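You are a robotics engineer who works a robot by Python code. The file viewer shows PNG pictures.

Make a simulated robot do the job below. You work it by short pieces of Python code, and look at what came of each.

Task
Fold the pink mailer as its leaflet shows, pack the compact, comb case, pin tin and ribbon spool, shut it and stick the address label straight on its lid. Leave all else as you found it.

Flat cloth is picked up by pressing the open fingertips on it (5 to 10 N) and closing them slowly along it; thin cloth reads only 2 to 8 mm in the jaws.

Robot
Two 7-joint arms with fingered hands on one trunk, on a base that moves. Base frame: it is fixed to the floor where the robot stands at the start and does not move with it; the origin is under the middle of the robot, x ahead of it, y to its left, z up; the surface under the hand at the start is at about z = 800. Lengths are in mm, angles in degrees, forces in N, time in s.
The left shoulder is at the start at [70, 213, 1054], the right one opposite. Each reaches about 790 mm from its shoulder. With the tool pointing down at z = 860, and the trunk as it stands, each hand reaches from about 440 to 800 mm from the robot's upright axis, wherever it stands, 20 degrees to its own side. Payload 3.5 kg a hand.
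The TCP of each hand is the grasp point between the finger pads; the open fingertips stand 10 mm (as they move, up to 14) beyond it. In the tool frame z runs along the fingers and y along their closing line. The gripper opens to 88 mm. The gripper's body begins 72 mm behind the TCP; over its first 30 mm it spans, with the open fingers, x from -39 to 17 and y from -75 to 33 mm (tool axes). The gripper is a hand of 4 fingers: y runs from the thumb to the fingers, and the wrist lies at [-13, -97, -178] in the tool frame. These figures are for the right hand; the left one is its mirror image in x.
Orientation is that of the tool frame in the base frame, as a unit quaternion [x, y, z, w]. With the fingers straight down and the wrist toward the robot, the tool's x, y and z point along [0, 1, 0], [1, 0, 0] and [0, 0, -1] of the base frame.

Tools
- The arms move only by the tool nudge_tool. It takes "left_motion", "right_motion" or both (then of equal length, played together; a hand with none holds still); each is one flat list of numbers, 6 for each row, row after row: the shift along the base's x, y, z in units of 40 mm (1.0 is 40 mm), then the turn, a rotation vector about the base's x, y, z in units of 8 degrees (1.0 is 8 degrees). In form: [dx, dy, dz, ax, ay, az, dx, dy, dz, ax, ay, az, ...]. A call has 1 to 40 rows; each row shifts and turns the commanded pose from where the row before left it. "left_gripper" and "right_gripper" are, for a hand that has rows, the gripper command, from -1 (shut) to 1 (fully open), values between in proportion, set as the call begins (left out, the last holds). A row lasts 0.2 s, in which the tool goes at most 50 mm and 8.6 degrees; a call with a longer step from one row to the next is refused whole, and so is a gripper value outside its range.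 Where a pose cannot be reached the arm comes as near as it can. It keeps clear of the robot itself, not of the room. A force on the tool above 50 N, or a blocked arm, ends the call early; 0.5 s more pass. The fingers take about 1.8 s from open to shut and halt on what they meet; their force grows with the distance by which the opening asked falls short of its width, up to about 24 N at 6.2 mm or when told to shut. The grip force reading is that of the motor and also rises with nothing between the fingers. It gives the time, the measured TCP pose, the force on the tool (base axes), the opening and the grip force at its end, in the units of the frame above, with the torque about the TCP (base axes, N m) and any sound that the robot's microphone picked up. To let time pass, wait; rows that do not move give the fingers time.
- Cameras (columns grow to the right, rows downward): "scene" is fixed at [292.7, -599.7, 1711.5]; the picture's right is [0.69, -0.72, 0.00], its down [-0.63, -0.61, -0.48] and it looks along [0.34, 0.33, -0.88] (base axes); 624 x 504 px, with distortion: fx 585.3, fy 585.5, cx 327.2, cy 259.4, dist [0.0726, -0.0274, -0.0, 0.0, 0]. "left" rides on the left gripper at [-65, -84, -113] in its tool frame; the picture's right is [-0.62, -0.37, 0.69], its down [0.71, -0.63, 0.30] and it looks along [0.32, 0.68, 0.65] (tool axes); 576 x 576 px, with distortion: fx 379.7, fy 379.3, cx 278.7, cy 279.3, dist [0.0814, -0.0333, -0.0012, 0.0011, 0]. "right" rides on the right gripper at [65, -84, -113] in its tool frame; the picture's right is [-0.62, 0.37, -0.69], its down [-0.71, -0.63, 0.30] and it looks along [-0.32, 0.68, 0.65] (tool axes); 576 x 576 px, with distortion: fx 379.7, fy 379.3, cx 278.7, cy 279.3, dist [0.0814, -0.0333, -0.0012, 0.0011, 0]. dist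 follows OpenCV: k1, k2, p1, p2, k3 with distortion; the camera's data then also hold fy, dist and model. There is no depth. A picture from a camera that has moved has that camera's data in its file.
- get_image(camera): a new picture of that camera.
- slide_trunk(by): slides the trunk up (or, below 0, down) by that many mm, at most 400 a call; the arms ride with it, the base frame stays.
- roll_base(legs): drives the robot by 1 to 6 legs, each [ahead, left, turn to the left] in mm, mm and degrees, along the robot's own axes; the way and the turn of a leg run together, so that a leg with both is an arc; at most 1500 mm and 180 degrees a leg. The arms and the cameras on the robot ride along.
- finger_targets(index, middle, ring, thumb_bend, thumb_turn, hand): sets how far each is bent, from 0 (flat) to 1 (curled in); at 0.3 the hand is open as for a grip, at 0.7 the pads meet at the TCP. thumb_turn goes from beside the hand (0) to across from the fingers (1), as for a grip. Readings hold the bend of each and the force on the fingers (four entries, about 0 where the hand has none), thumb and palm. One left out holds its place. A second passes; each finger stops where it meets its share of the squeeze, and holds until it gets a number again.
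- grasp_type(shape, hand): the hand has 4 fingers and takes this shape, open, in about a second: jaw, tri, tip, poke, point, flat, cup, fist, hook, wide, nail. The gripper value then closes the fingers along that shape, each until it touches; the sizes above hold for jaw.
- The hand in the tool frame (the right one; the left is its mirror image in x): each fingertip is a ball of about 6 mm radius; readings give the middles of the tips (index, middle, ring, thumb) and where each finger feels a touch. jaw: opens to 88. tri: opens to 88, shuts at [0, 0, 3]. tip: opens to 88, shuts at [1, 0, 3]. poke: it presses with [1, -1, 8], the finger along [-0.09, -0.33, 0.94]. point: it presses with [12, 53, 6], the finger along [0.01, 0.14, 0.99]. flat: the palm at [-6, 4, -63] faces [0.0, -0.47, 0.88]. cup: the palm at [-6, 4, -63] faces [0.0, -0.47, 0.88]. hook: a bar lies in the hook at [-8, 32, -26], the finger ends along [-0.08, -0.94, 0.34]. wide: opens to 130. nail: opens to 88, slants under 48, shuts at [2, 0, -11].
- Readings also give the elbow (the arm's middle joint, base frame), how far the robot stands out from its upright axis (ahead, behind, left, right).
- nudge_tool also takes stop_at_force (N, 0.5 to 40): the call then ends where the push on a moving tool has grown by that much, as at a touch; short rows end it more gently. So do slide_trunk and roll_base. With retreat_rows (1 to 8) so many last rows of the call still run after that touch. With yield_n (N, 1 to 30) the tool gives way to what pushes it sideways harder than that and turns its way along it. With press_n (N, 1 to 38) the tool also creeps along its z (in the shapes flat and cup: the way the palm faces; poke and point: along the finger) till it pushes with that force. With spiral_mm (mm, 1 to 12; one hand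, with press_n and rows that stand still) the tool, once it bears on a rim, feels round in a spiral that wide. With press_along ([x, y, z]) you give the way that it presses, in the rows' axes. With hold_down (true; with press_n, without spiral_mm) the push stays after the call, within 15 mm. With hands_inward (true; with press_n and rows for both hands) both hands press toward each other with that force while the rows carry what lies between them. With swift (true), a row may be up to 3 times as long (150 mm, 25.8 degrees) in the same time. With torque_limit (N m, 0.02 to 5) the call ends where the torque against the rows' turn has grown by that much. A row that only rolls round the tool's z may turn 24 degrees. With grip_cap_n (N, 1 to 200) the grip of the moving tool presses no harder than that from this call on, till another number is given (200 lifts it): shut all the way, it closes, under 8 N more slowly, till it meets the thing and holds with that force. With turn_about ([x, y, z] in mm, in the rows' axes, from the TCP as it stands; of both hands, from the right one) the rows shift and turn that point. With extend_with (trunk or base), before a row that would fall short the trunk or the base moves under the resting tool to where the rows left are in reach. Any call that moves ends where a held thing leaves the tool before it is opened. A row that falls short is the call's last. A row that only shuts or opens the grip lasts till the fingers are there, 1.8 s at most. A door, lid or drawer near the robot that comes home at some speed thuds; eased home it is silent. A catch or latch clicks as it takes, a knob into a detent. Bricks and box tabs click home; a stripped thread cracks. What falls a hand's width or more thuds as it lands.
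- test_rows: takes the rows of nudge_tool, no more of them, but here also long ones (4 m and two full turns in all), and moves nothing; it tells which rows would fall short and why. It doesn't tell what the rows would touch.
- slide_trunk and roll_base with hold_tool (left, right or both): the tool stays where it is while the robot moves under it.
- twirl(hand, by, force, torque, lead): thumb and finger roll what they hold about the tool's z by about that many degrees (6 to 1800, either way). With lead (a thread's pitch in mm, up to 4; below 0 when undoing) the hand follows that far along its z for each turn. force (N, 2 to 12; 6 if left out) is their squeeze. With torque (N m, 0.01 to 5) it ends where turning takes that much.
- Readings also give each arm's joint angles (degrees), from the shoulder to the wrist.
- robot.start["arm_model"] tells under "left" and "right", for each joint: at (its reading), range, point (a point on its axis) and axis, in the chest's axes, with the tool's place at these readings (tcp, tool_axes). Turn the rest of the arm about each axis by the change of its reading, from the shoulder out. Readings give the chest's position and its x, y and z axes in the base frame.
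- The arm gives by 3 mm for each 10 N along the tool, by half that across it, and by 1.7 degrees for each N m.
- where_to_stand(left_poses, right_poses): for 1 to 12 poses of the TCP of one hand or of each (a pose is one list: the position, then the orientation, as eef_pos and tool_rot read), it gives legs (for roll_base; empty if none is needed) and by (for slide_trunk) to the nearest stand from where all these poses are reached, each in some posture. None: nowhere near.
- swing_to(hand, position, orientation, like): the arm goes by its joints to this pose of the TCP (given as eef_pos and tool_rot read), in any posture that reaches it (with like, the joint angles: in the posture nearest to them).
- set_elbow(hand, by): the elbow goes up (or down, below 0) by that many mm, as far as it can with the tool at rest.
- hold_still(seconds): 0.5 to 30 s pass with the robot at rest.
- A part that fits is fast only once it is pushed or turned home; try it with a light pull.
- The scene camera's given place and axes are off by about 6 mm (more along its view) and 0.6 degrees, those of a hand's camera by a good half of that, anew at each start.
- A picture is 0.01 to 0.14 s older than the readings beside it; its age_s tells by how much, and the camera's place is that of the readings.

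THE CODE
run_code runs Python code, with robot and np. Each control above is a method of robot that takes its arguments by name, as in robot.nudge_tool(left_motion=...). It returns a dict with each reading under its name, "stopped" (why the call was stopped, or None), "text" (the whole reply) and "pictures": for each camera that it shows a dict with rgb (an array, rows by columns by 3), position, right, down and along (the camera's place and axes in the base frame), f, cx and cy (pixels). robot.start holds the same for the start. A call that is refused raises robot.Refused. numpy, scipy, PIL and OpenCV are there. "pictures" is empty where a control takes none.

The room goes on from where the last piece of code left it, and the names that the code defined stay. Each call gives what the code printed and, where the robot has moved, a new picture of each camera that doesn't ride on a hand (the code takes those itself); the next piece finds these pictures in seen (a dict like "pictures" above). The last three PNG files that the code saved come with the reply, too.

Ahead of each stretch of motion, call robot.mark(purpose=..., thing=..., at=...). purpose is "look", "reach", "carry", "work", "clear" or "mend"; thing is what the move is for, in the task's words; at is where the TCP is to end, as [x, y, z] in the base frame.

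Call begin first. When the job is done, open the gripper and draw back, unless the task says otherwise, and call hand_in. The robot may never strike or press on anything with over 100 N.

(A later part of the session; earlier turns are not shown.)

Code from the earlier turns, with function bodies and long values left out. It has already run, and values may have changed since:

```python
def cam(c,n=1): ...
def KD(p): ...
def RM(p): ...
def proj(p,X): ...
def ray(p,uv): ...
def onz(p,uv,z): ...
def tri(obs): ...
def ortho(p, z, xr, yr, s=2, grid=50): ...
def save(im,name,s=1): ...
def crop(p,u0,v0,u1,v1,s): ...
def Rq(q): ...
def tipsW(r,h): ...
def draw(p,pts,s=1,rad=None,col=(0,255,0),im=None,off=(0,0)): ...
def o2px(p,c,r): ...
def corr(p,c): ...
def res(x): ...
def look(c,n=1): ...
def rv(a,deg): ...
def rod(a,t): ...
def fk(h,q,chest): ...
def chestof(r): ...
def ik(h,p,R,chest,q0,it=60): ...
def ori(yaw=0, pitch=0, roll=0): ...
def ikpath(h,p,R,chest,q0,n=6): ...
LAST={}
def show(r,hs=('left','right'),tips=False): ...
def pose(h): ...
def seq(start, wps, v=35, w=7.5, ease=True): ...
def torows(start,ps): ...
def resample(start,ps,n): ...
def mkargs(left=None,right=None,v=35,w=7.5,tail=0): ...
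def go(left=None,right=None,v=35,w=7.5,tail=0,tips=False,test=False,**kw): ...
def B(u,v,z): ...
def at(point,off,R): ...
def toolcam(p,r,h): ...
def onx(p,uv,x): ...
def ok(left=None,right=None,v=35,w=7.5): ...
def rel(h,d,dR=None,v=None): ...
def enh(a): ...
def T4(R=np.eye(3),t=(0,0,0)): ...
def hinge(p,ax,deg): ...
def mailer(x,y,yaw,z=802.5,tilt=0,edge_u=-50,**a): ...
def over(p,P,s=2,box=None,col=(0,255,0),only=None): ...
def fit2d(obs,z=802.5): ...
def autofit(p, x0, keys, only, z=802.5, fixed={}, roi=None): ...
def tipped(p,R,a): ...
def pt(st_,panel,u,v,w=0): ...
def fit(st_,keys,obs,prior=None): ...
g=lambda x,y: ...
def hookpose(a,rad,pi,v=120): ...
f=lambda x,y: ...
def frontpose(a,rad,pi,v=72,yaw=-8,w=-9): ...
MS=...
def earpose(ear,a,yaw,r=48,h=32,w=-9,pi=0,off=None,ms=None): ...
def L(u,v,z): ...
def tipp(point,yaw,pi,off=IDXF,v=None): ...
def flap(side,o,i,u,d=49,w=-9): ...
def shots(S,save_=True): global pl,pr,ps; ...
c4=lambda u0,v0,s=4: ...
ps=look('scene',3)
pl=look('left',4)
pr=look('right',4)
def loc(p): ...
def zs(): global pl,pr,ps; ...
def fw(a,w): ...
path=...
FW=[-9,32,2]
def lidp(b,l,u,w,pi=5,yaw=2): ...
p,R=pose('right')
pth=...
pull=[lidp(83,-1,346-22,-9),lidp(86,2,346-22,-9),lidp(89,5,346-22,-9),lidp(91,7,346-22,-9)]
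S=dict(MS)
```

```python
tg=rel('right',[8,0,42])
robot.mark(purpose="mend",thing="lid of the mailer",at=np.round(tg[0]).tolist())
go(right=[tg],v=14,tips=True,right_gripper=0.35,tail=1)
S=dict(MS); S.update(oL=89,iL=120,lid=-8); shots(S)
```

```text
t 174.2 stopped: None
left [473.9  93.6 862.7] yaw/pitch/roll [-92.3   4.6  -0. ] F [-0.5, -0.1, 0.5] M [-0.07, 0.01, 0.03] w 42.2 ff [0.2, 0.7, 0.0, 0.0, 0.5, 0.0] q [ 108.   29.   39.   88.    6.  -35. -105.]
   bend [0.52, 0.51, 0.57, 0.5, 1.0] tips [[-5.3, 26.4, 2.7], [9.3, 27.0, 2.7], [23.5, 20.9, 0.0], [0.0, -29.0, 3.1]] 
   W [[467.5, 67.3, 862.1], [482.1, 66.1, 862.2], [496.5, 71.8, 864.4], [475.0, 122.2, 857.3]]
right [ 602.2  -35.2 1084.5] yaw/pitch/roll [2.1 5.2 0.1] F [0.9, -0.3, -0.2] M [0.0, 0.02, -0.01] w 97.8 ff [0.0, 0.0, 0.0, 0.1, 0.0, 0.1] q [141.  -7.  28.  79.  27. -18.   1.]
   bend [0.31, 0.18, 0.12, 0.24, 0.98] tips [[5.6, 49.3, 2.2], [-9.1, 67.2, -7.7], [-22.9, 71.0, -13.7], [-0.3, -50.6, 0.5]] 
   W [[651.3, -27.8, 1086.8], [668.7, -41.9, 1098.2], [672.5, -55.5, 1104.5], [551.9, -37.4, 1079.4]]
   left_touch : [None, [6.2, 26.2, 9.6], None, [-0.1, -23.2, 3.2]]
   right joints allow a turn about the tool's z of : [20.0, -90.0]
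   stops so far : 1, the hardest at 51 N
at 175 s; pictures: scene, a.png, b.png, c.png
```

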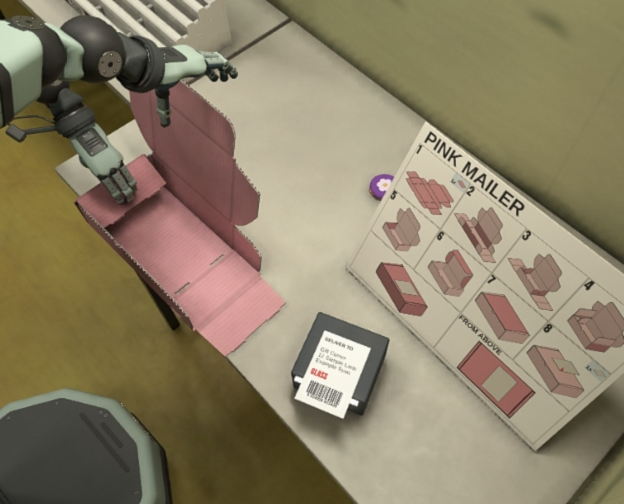

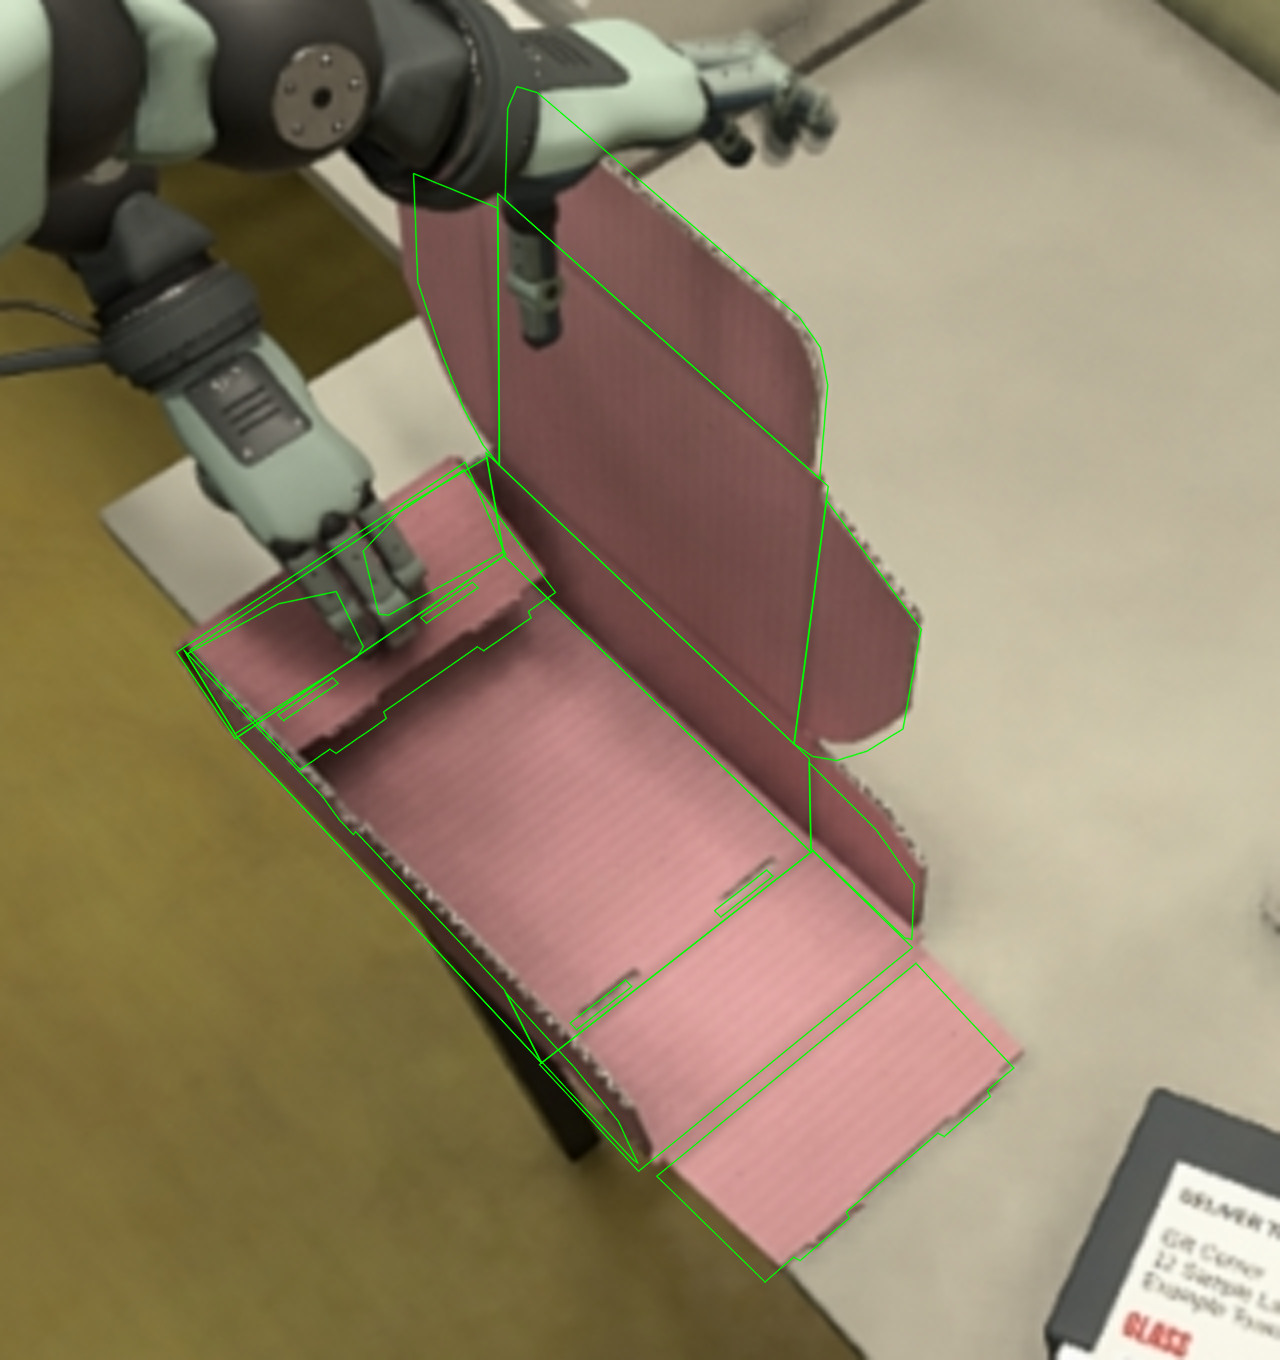

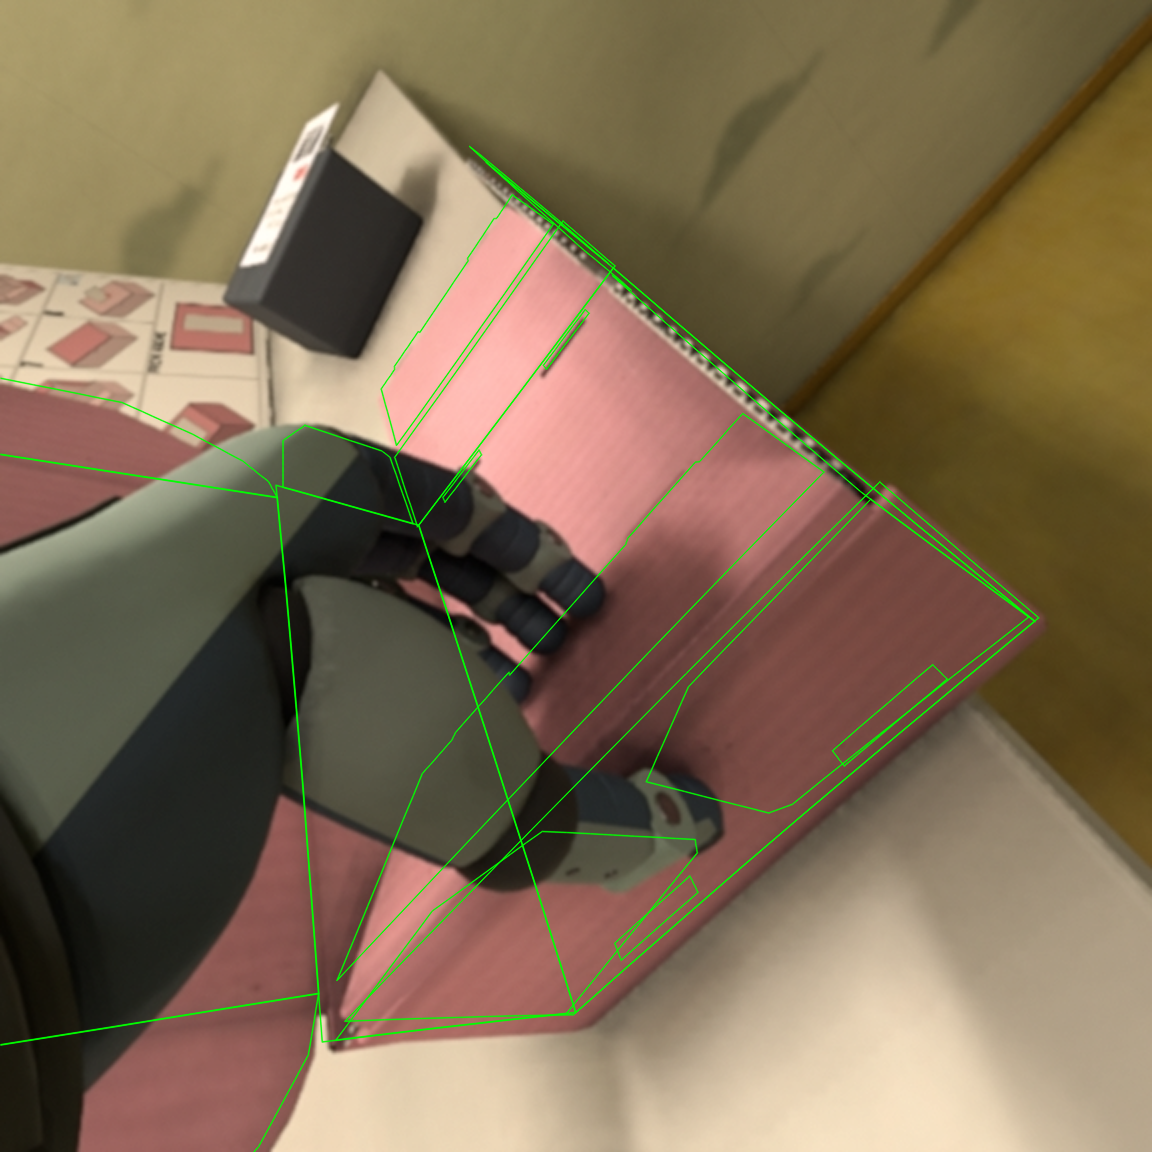

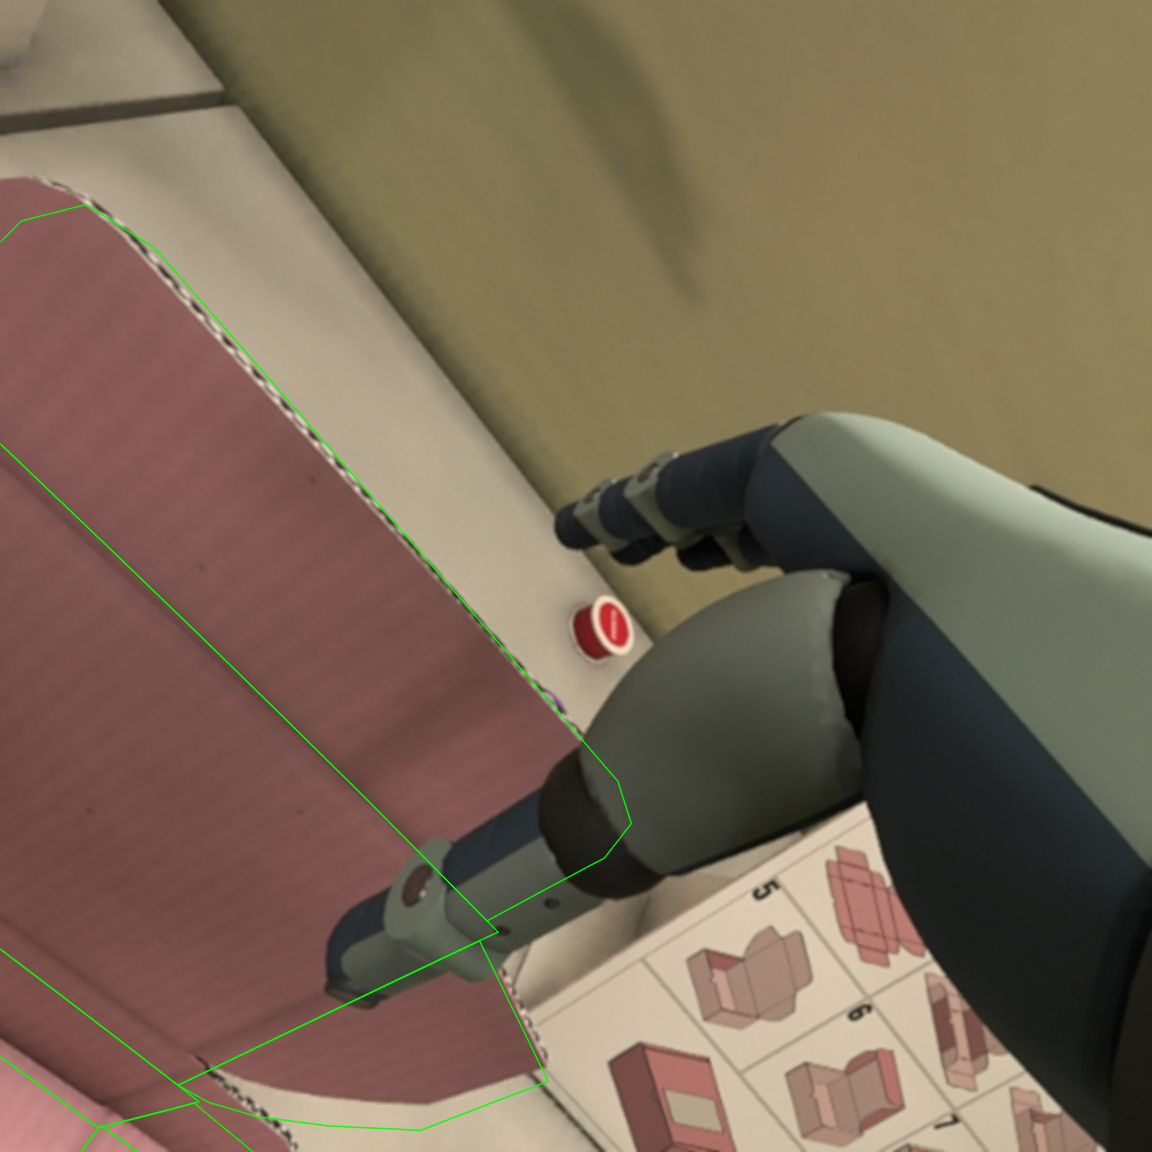

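```python
obs=[('iR',(68,-256),ps,f(1022,1053)),('iR',(-68,-256),ps,f(783,1263)),('dR',(258,-163),ps,f(920,616)),('dR',(203,-163),ps,f(910,707)),('beR',(124,-182.5),ps,f(925,870)),
('oL',(-75,114,-3),pl,g(1046,622)),('oL',(75,114,-3),pl,g(590,1026)),('back',(142,114,0),pl,g(335,1048)),
('floor',(24.5,-109.5),ps,f(724,899)),('floor',(54,-109.5),ps,f(774,860)),('floor',(-24.5,-109.5),ps,f(637,972)),('dR',(258,-163),pr,g(546,1058)),('dR',(203,-163),pr,g(430,1103))]
S=dict(MS); S.update(oL=89,iL=120)
S=fit(S,['x','y','yaw','b','lid'],obs)
MS.update({k:S[k] for k in ['x','y','yaw','b','lid']})
FW=[5.6,49.3,2.2]
def lidp(b,l,u,w,pi=5,yaw=2):
    s=dict(MS); s.update(b=b,lid=l); return tipp(pt(s,'tuck',u,-25,w),yaw,pi,FW)
b0,l0=MS['b'],MS['lid']
pth=[lidp(b0,l0,346-24,-20),lidp(83,-1,346-24,-9),lidp(86,2,346-24,-9),lidp(89,4.5,346-24,-9),lidp(90.5,6,346-24,-9)]
for x in pth: print(np.round(x[0],1))
pL,RL=pose('left'); lp=[(pL+np.array([0,-1,-4]),RL),(pL+np.array([0,-1,-5]),RL)]
if ok(right=pth,left=lp,v=16):
    robot.mark(purpose="mend",thing="back wall of the mailer",at=np.round(pth[-1][0]).tolist())
    go(right=pth,left=lp,v=16,tips=True)
    S=dict(MS); S.update(oL=89,iL=125,b=90.5,lid=6); shots(S)
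```

```text
{'x': 483.8, 'y': -3.5, 'yaw': -0.1, 'tilt': 0, 'b': 79.6, 'lid': -5.5, 'f': 91.5, 'feL': 92, 'beL': 92, 'oL': 89, 'iL': 120} res [2.2 1.9 1.1 2.6 1.5 1.1 2.6 2.5 2.2 1.1 1.3 0.3 2.7]
[ 589.5  -36.1 1034.9]
[ 550.9  -36.  1044.9]
[ 528.7  -36.  1047.8]
[ 507.9  -35.9 1048.6]
[ 496.6  -35.9 1048.3]
t 178.4 stopped: None
left [475.3  92.6 857.3] yaw/pitch/roll [-92.3   4.6  -0. ] F [-0.7, 0.1, 1.5] M [0.0, -0.04, 0.0] w 41.6 ff [0.1, 0.4, 0.8, 0.0, 0.4, 0.1] q [ 107.   29.   39.   87.    6.  -35. -105.]
   bend [0.52, 0.51, 0.56, 0.51, 1.0] tips [[-5.3, 26.4, 2.7], [9.2, 25.9, 3.1], [23.5, 20.9, 0.0], [0.0, -29.0, 3.1]] 
   W [[468.9, 66.3, 856.7], [483.4, 66.2, 856.3], [497.9, 70.8, 859.0], [476.4, 121.2, 851.9]]
right [ 496.2  -36.9 1049.6] yaw/pitch/roll [ 2.1  5.3 -0.2] F [0.0, -0.9, 0.5] M [0.0, 0.01, 0.0] w 89.4 ff [0.6, 0.1, 0.0, 0.0, 0.0, 0.0] q [152.  -3.  36. 110.  31.  -2.  13.]
   bend [0.3, 0.3, 0.3, 0.34, 0.97] tips [[5.4, 50.3, 2.0], [-8.1, 49.2, 3.2], [-23.9, 50.8, 0.3], [-0.6, -50.6, 1.2]] 
   W [[546.2, -29.7, 1052.2], [545.7, -43.2, 1051.0], [547.7, -58.9, 1054.0], [446.0, -39.4, 1043.8]]
   left_touch : [None, [6.5, 26.0, 10.2], [25.7, 19.7, 7.0], [-0.4, -23.2, 3.2]]
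   right_touch : [[7.0, 35.8, -22.7], None, None, None]
   left joints allow a turn about the tool's z of : [130.0, -130.0]
   right joints allow a turn about the tool's z of : [30.0, -220.0]
   stops so far : 1, the hardest at 51 N
at 178 s; pictures: scene, a.png, b.png, c.png
```

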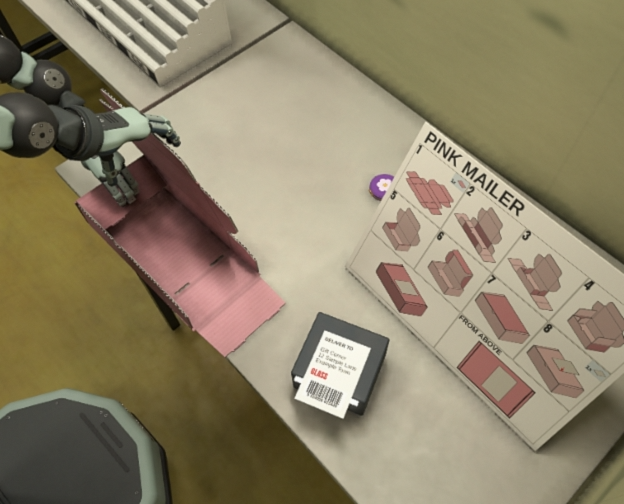

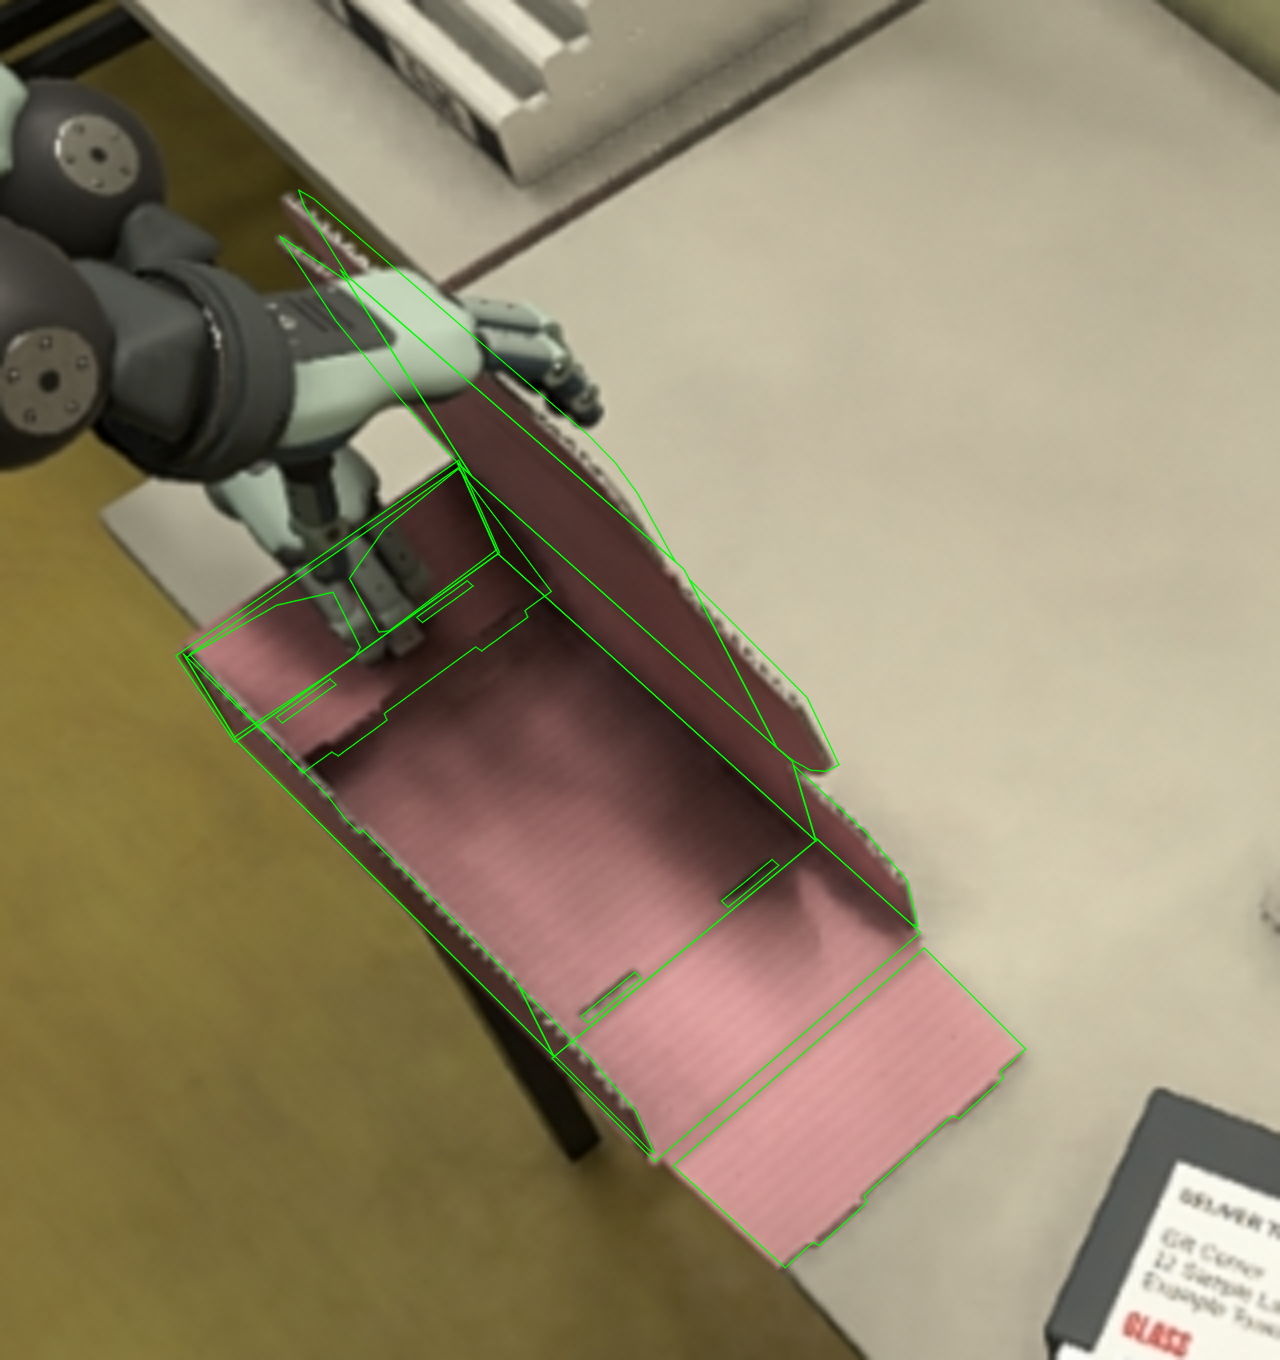

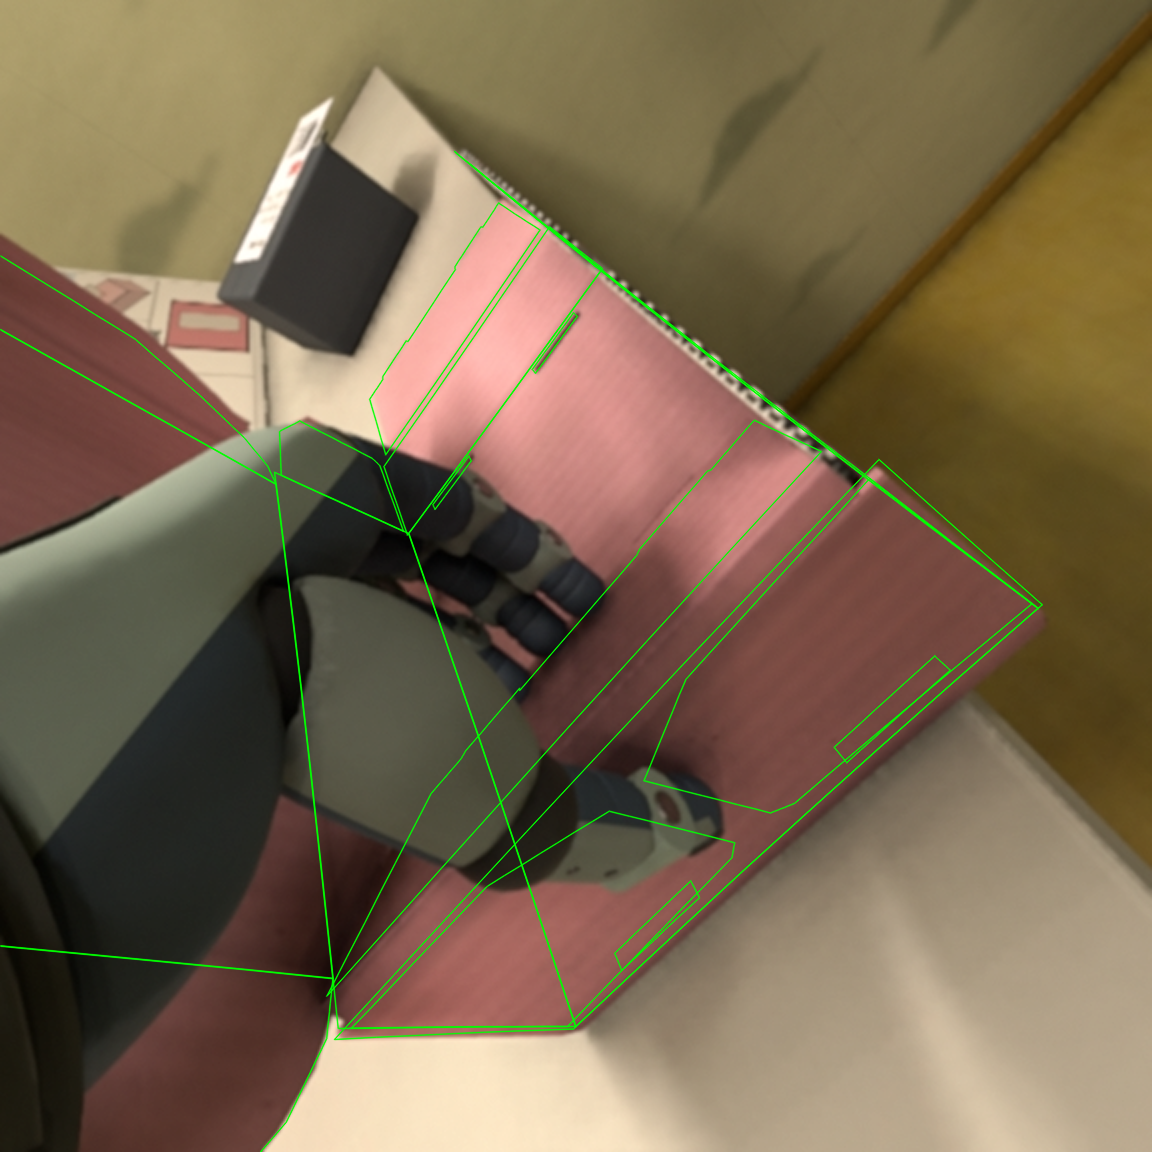

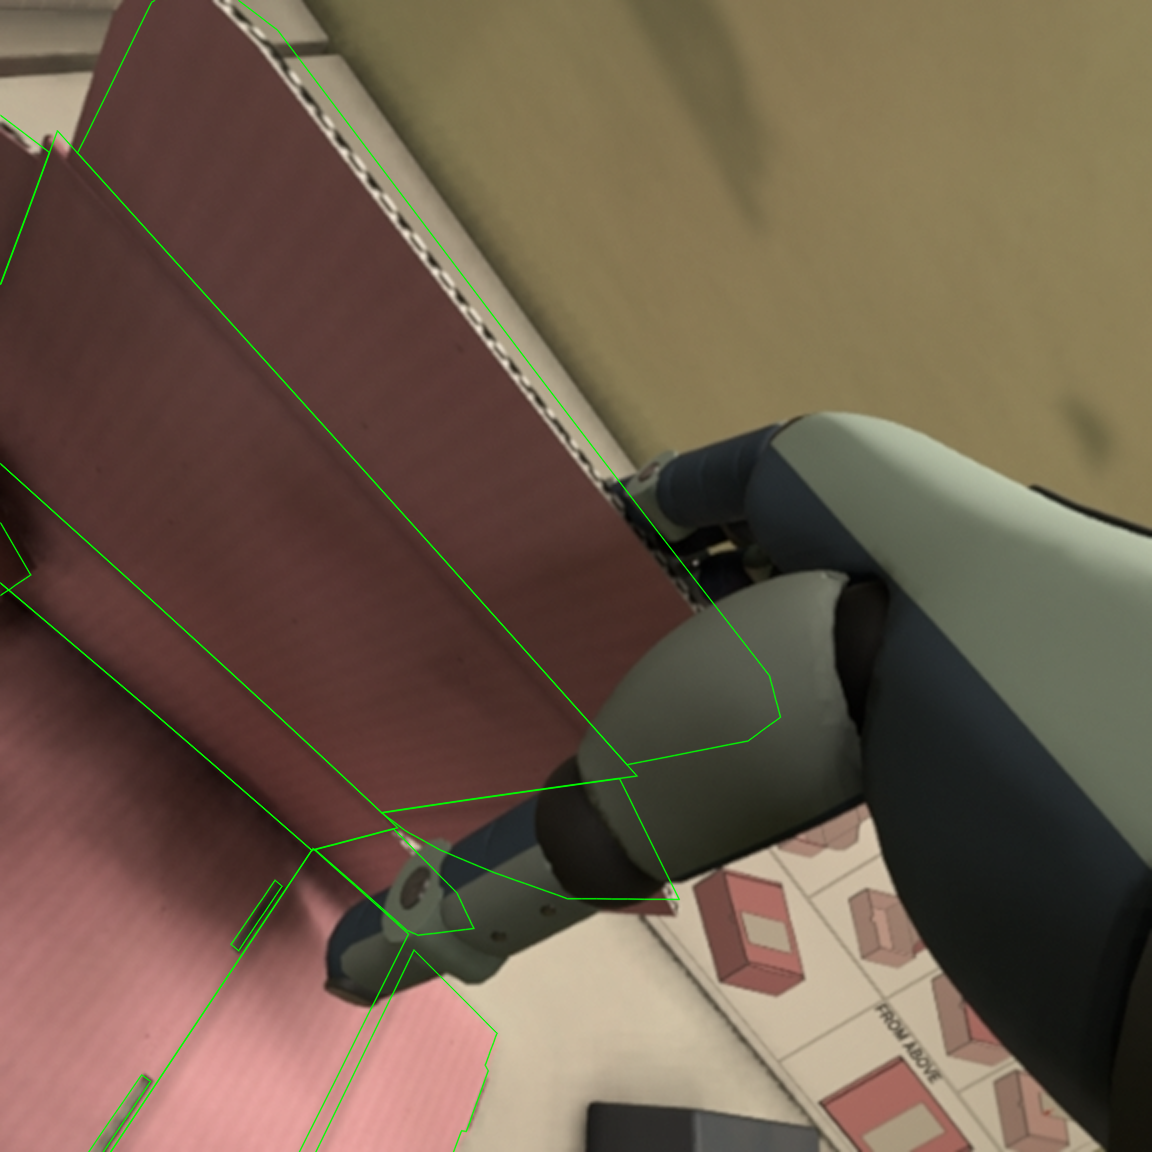

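```python
MS.update(b=89,lid=7)
print(loc(tipsW(LAST,'left')))
pL,RL=pose('left'); path=[(pL+np.array([2,-0.5,-9]),ori(-91.2,2.5)),(pL+np.array([4,-0.5,-17]),ori(-90.2,0.5))]
robot.mark(purpose="work",thing="left inner panel of the mailer",at=np.round(path[-1][0]).tolist())
go(left=path,v=5,tips=True,stop_at_force=7)
print(loc(tipsW(LAST,'left')))
S=dict(MS); S.update(oL=89,iL=142); shots(S)
```

```text
[[-15.   69.8  54.2]
 [ -0.5  69.7  53.8]
 [ 14.   74.4  56.5]
 [ -7.6 124.7  49.4]]
t 179.6 stopped: None
left [478.8  90.6 840.6] yaw/pitch/roll [-90.1   0.5   0.2] F [-0.4, -0.3, 0.9] M [0.02, -0.01, -0.01] w 40.7 ff [0.1, 0.2, 1.3, 0.1, 0.7, 0.1] q [ 107.   26.   38.   86.    8.  -31. -103.]
   bend [0.53, 0.52, 0.56, 0.51, 1.0] tips [[-4.8, 25.0, 2.5], [8.9, 24.7, 2.5], [23.5, 20.9, 0.0], [0.0, -29.0, 3.1]] 
   W [[474.0, 65.6, 838.3], [487.7, 65.9, 838.3], [502.3, 69.7, 840.9], [478.9, 119.6, 837.3]]
right [ 496.7  -37.  1049.4] yaw/pitch/roll [ 2.1  5.3 -0. ] F [1.8, 0.5, 0.9] M [-0.02, -0.01, -0.02] w 85.7 ff [0.9, 0.0, 0.1, 0.0, 0.0, 0.1] q [152.  -3.  36. 110.  31.  -2.  13.]
   bend [0.38, 0.3, 0.3, 0.34, 0.97] tips [[5.3, 39.6, 4.5], [-8.1, 49.2, 3.2], [-23.9, 50.8, 0.3], [-0.6, -50.6, 1.2]] 
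   W [[536.3, -30.2, 1048.6], [546.3, -43.3, 1050.7], [548.2, -59.0, 1053.8], [446.5, -39.5, 1043.6]]
   left_touch : [None, None, [24.4, 18.4, 4.4], [-0.3, -22.8, 3.3]]
   right_touch : [[6.7, 31.8, -23.0], None, None, None]
   left joints allow a turn about the tool's z of : [130.0, -140.0]
   stops so far : 1, the hardest at 51 N
[[-10.   69.1  35.8]
 [  3.7  69.4  35.8]
 [ 18.3  73.2  38.4]
 [ -5.1 123.1  34.8]]
at 180 s; pictures: scene, a.png, b.png, c.png
```

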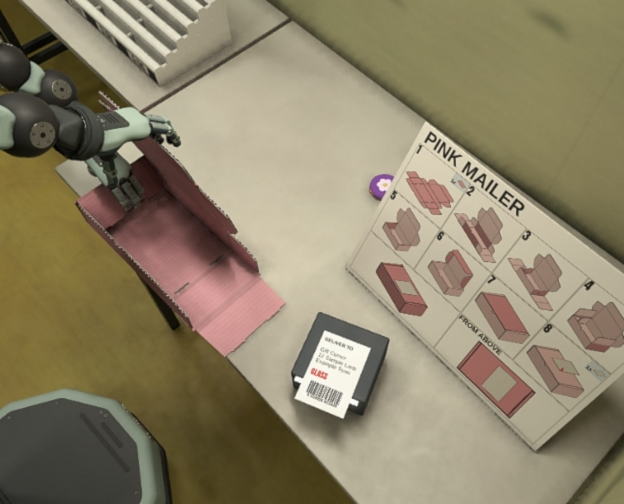

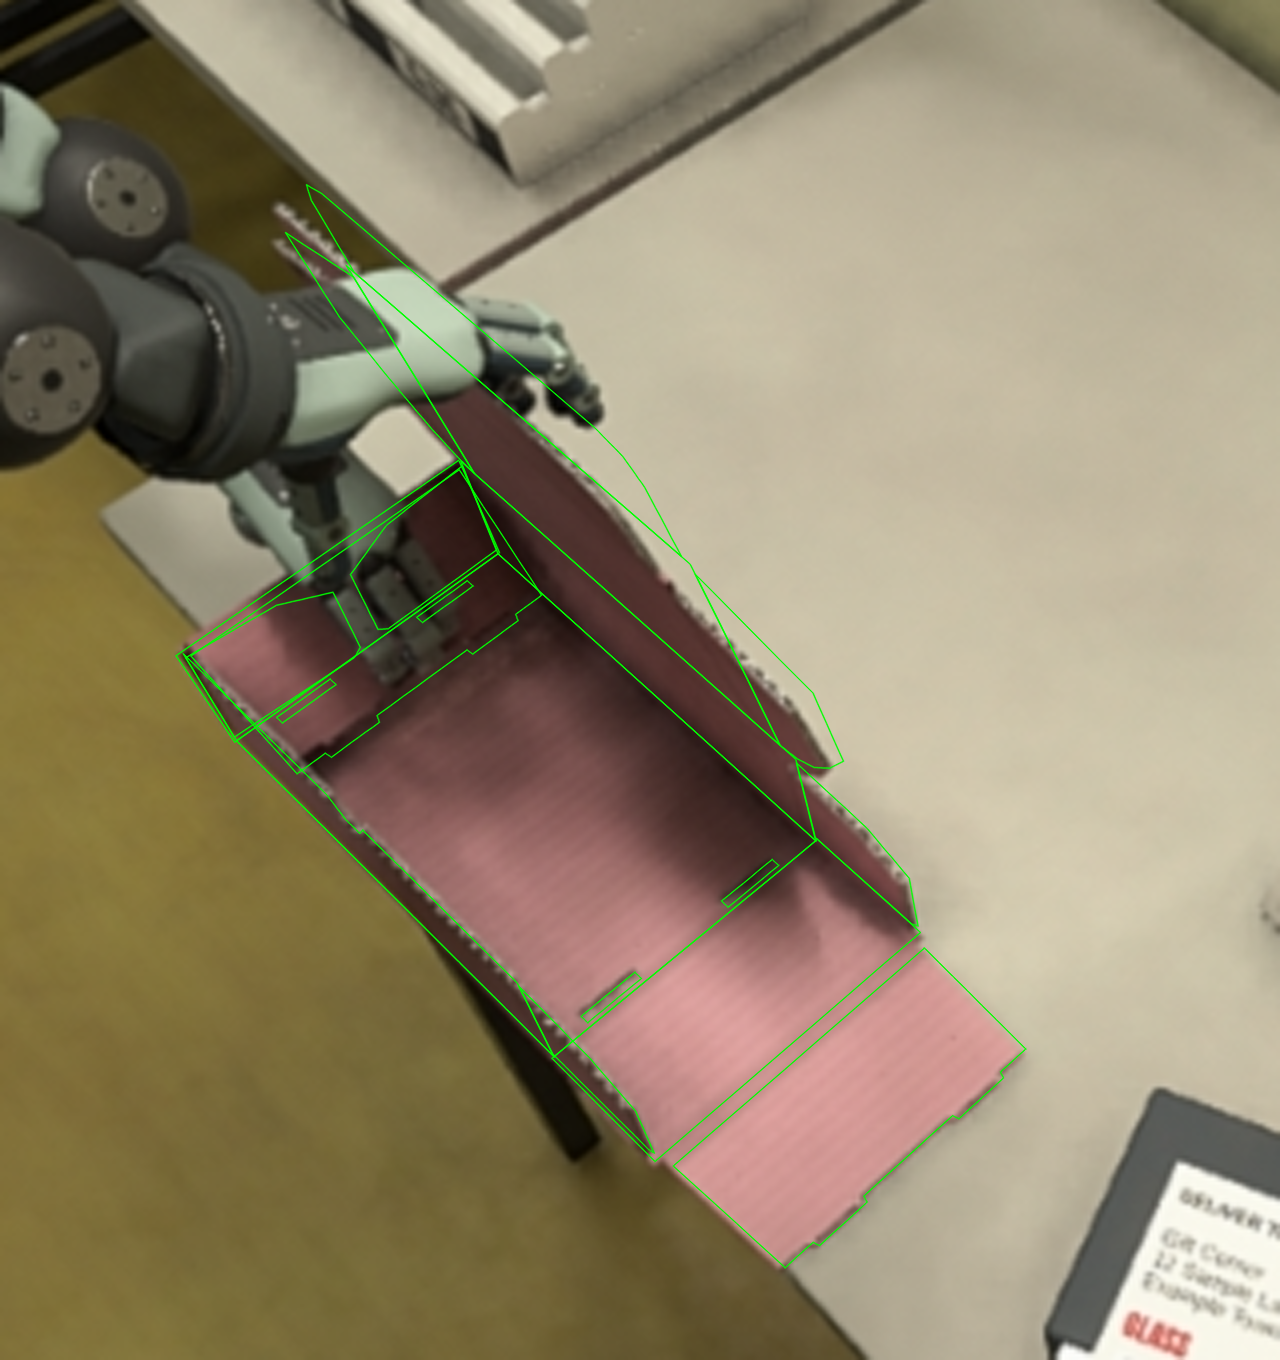

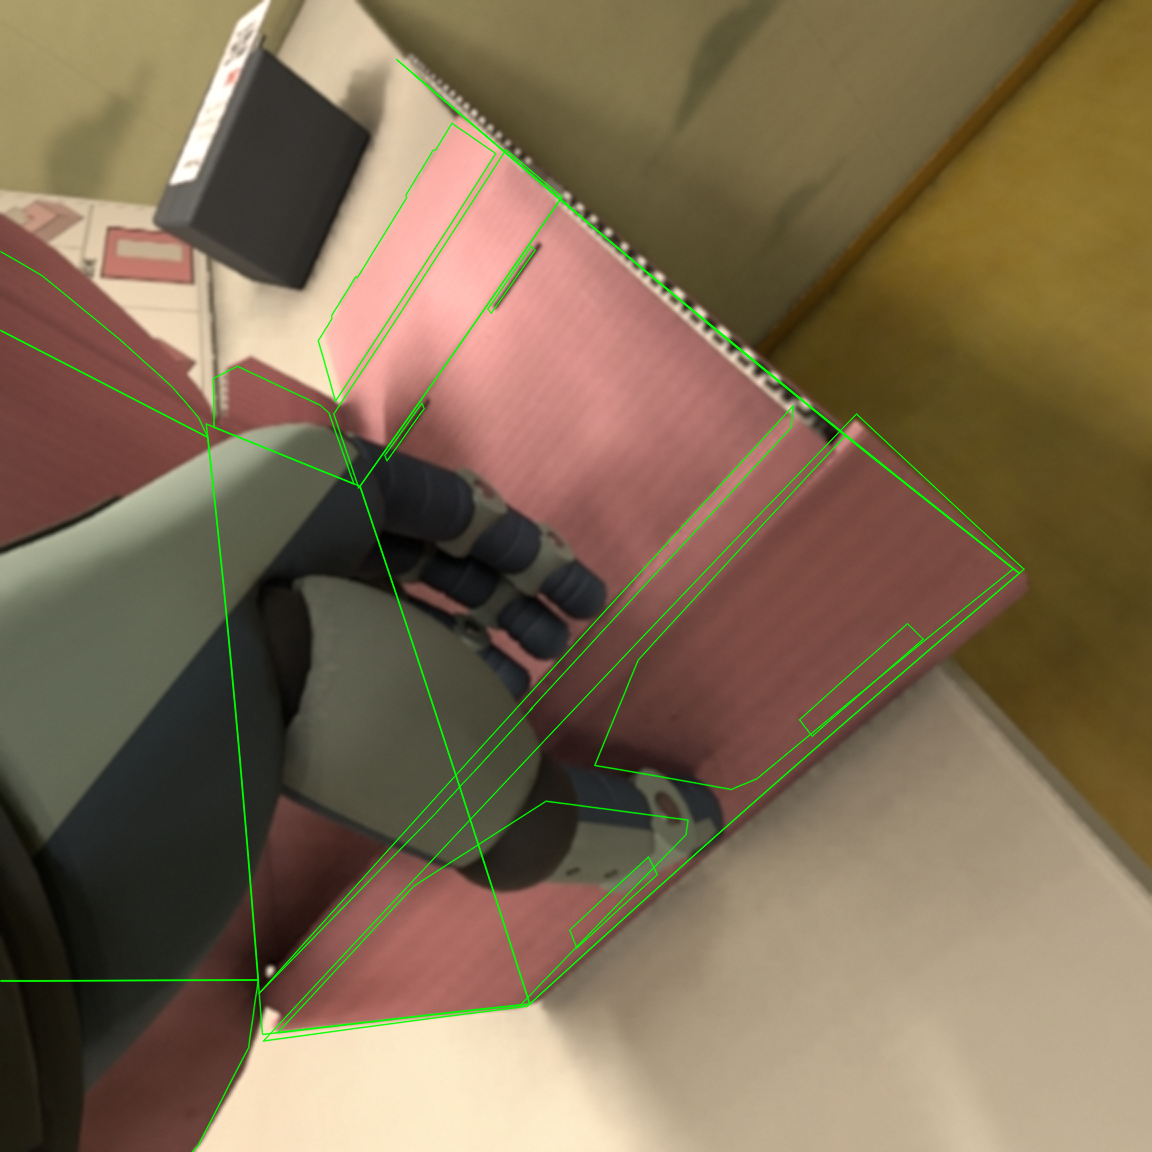

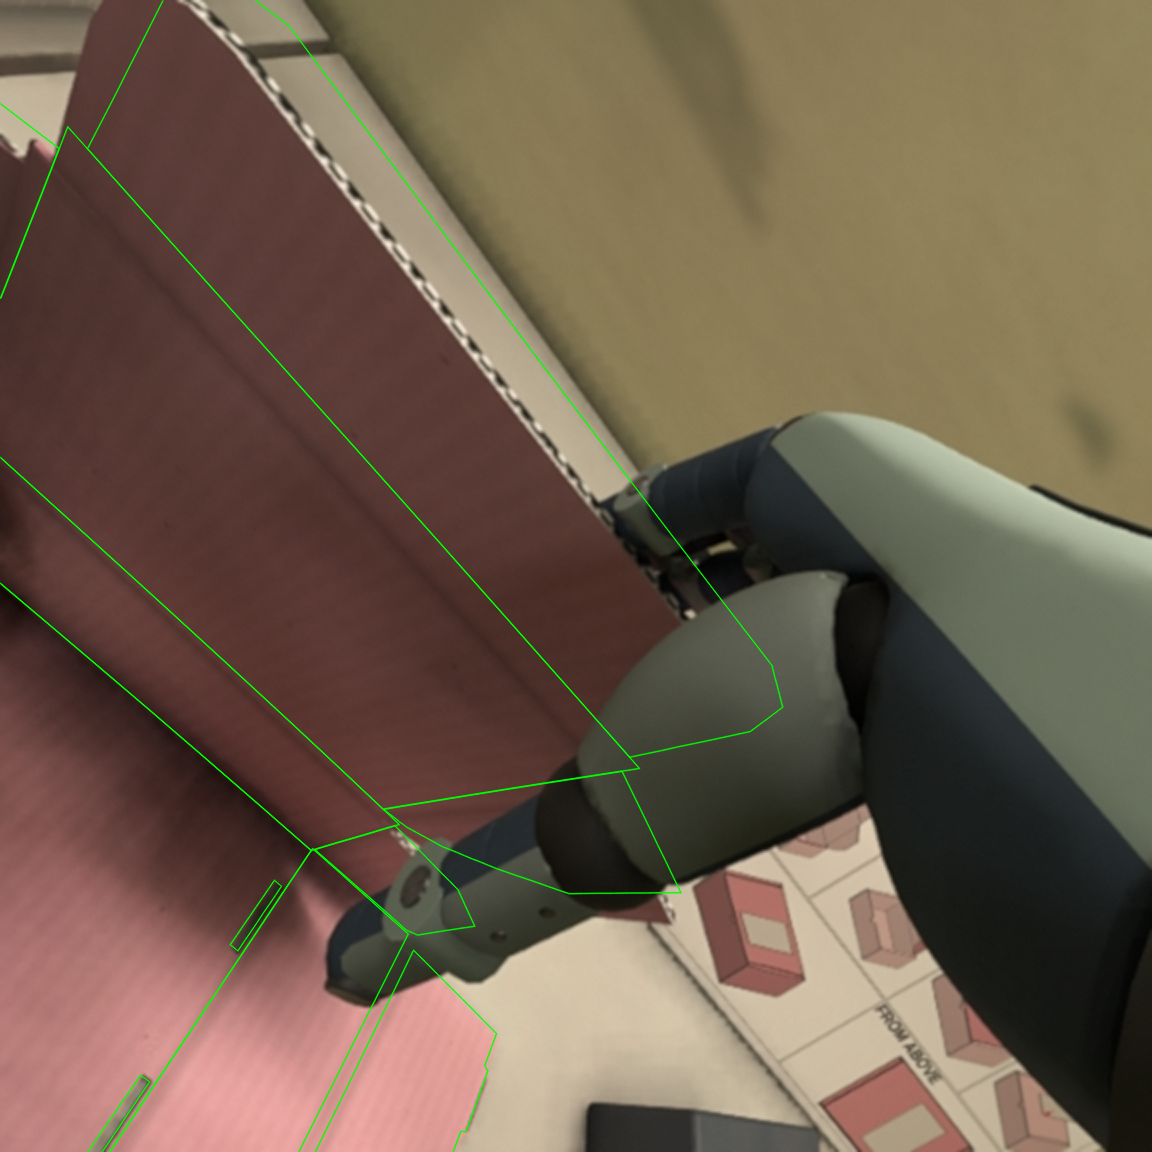

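```python
tg=rel('left',[0,16,0])
robot.mark(purpose="work",thing="left inner panel of the mailer",at=np.round(tg[0]).tolist())
r=go(left=[tg],v=5.4,tips=True,left_gripper=-1,tail=4)
print([l for l in r['text'].split('\n') if 'sound' in l or 'click' in l or 'hear' in l])
print(loc(tipsW(LAST,'left')))
S=dict(MS); S.update(oL=90,iL=180,b=90,lid=9); shots(S)
```

```text
t 182.4 stopped: None
left [477.7 106.3 840.4] yaw/pitch/roll [-90.1   0.5   0.2] F [-0.4, -0.1, -0.2] M [0.03, 0.04, -0.03] w 10.7 ff [10.2, 5.1, 2.1, 0.1, 18.1, 0.0] q [ 108.   28.   37.   87.    7.  -32. -104.]
   bend [0.67, 0.66, 0.66, 0.64, 1.0] tips [[-5.3, 9.9, 4.1], [9.0, 11.6, 3.3], [23.7, 10.7, -1.6], [-0.8, -9.3, 1.4]] 
   W [[472.4, 96.4, 836.4], [486.7, 94.7, 837.2], [501.4, 95.6, 842.2], [476.9, 115.6, 838.9]]
right [ 496.5  -37.  1049.3] yaw/pitch/roll [2.1 5.2 0.1] F [-0.2, 0.5, -0.5] M [0.0, 0.03, -0.03] w 87.9 ff [0.3, 0.0, 0.0, 0.0, 0.0, 0.0] q [152.  -3.  36. 110.  31.  -2.  13.]
   bend [0.31, 0.3, 0.3, 0.34, 0.97] tips [[6.5, 47.7, 2.9], [-8.1, 49.2, 3.2], [-23.9, 50.8, 0.3], [1.3, -51.1, 0.9]] 
   W [[544.0, -28.7, 1050.7], [546.1, -43.3, 1050.6], [548.0, -59.0, 1053.6], [445.7, -37.6, 1043.8]]
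   left_mean force : [-0.27, -0.1, 0.18]
   left_touch : [[-5.6, 5.8, 3.1], [10.3, 7.8, 4.7], [23.2, 6.8, 0.0], [-1.4, -7.0, 2.4]]
   right_mean force : [0.24, 0.13, 0.38]
   left joints allow a turn about the tool's z of : [130.0, -140.0]
   stops so far : 1, the hardest at 51 N
[]
[[-11.6  99.9  33.9]
 [  2.7  98.2  34.7]
 [ 17.4  99.1  39.7]
 [ -7.1 119.1  36.4]]
at 183 s; pictures: scene, a.png, b.png, c.png
```

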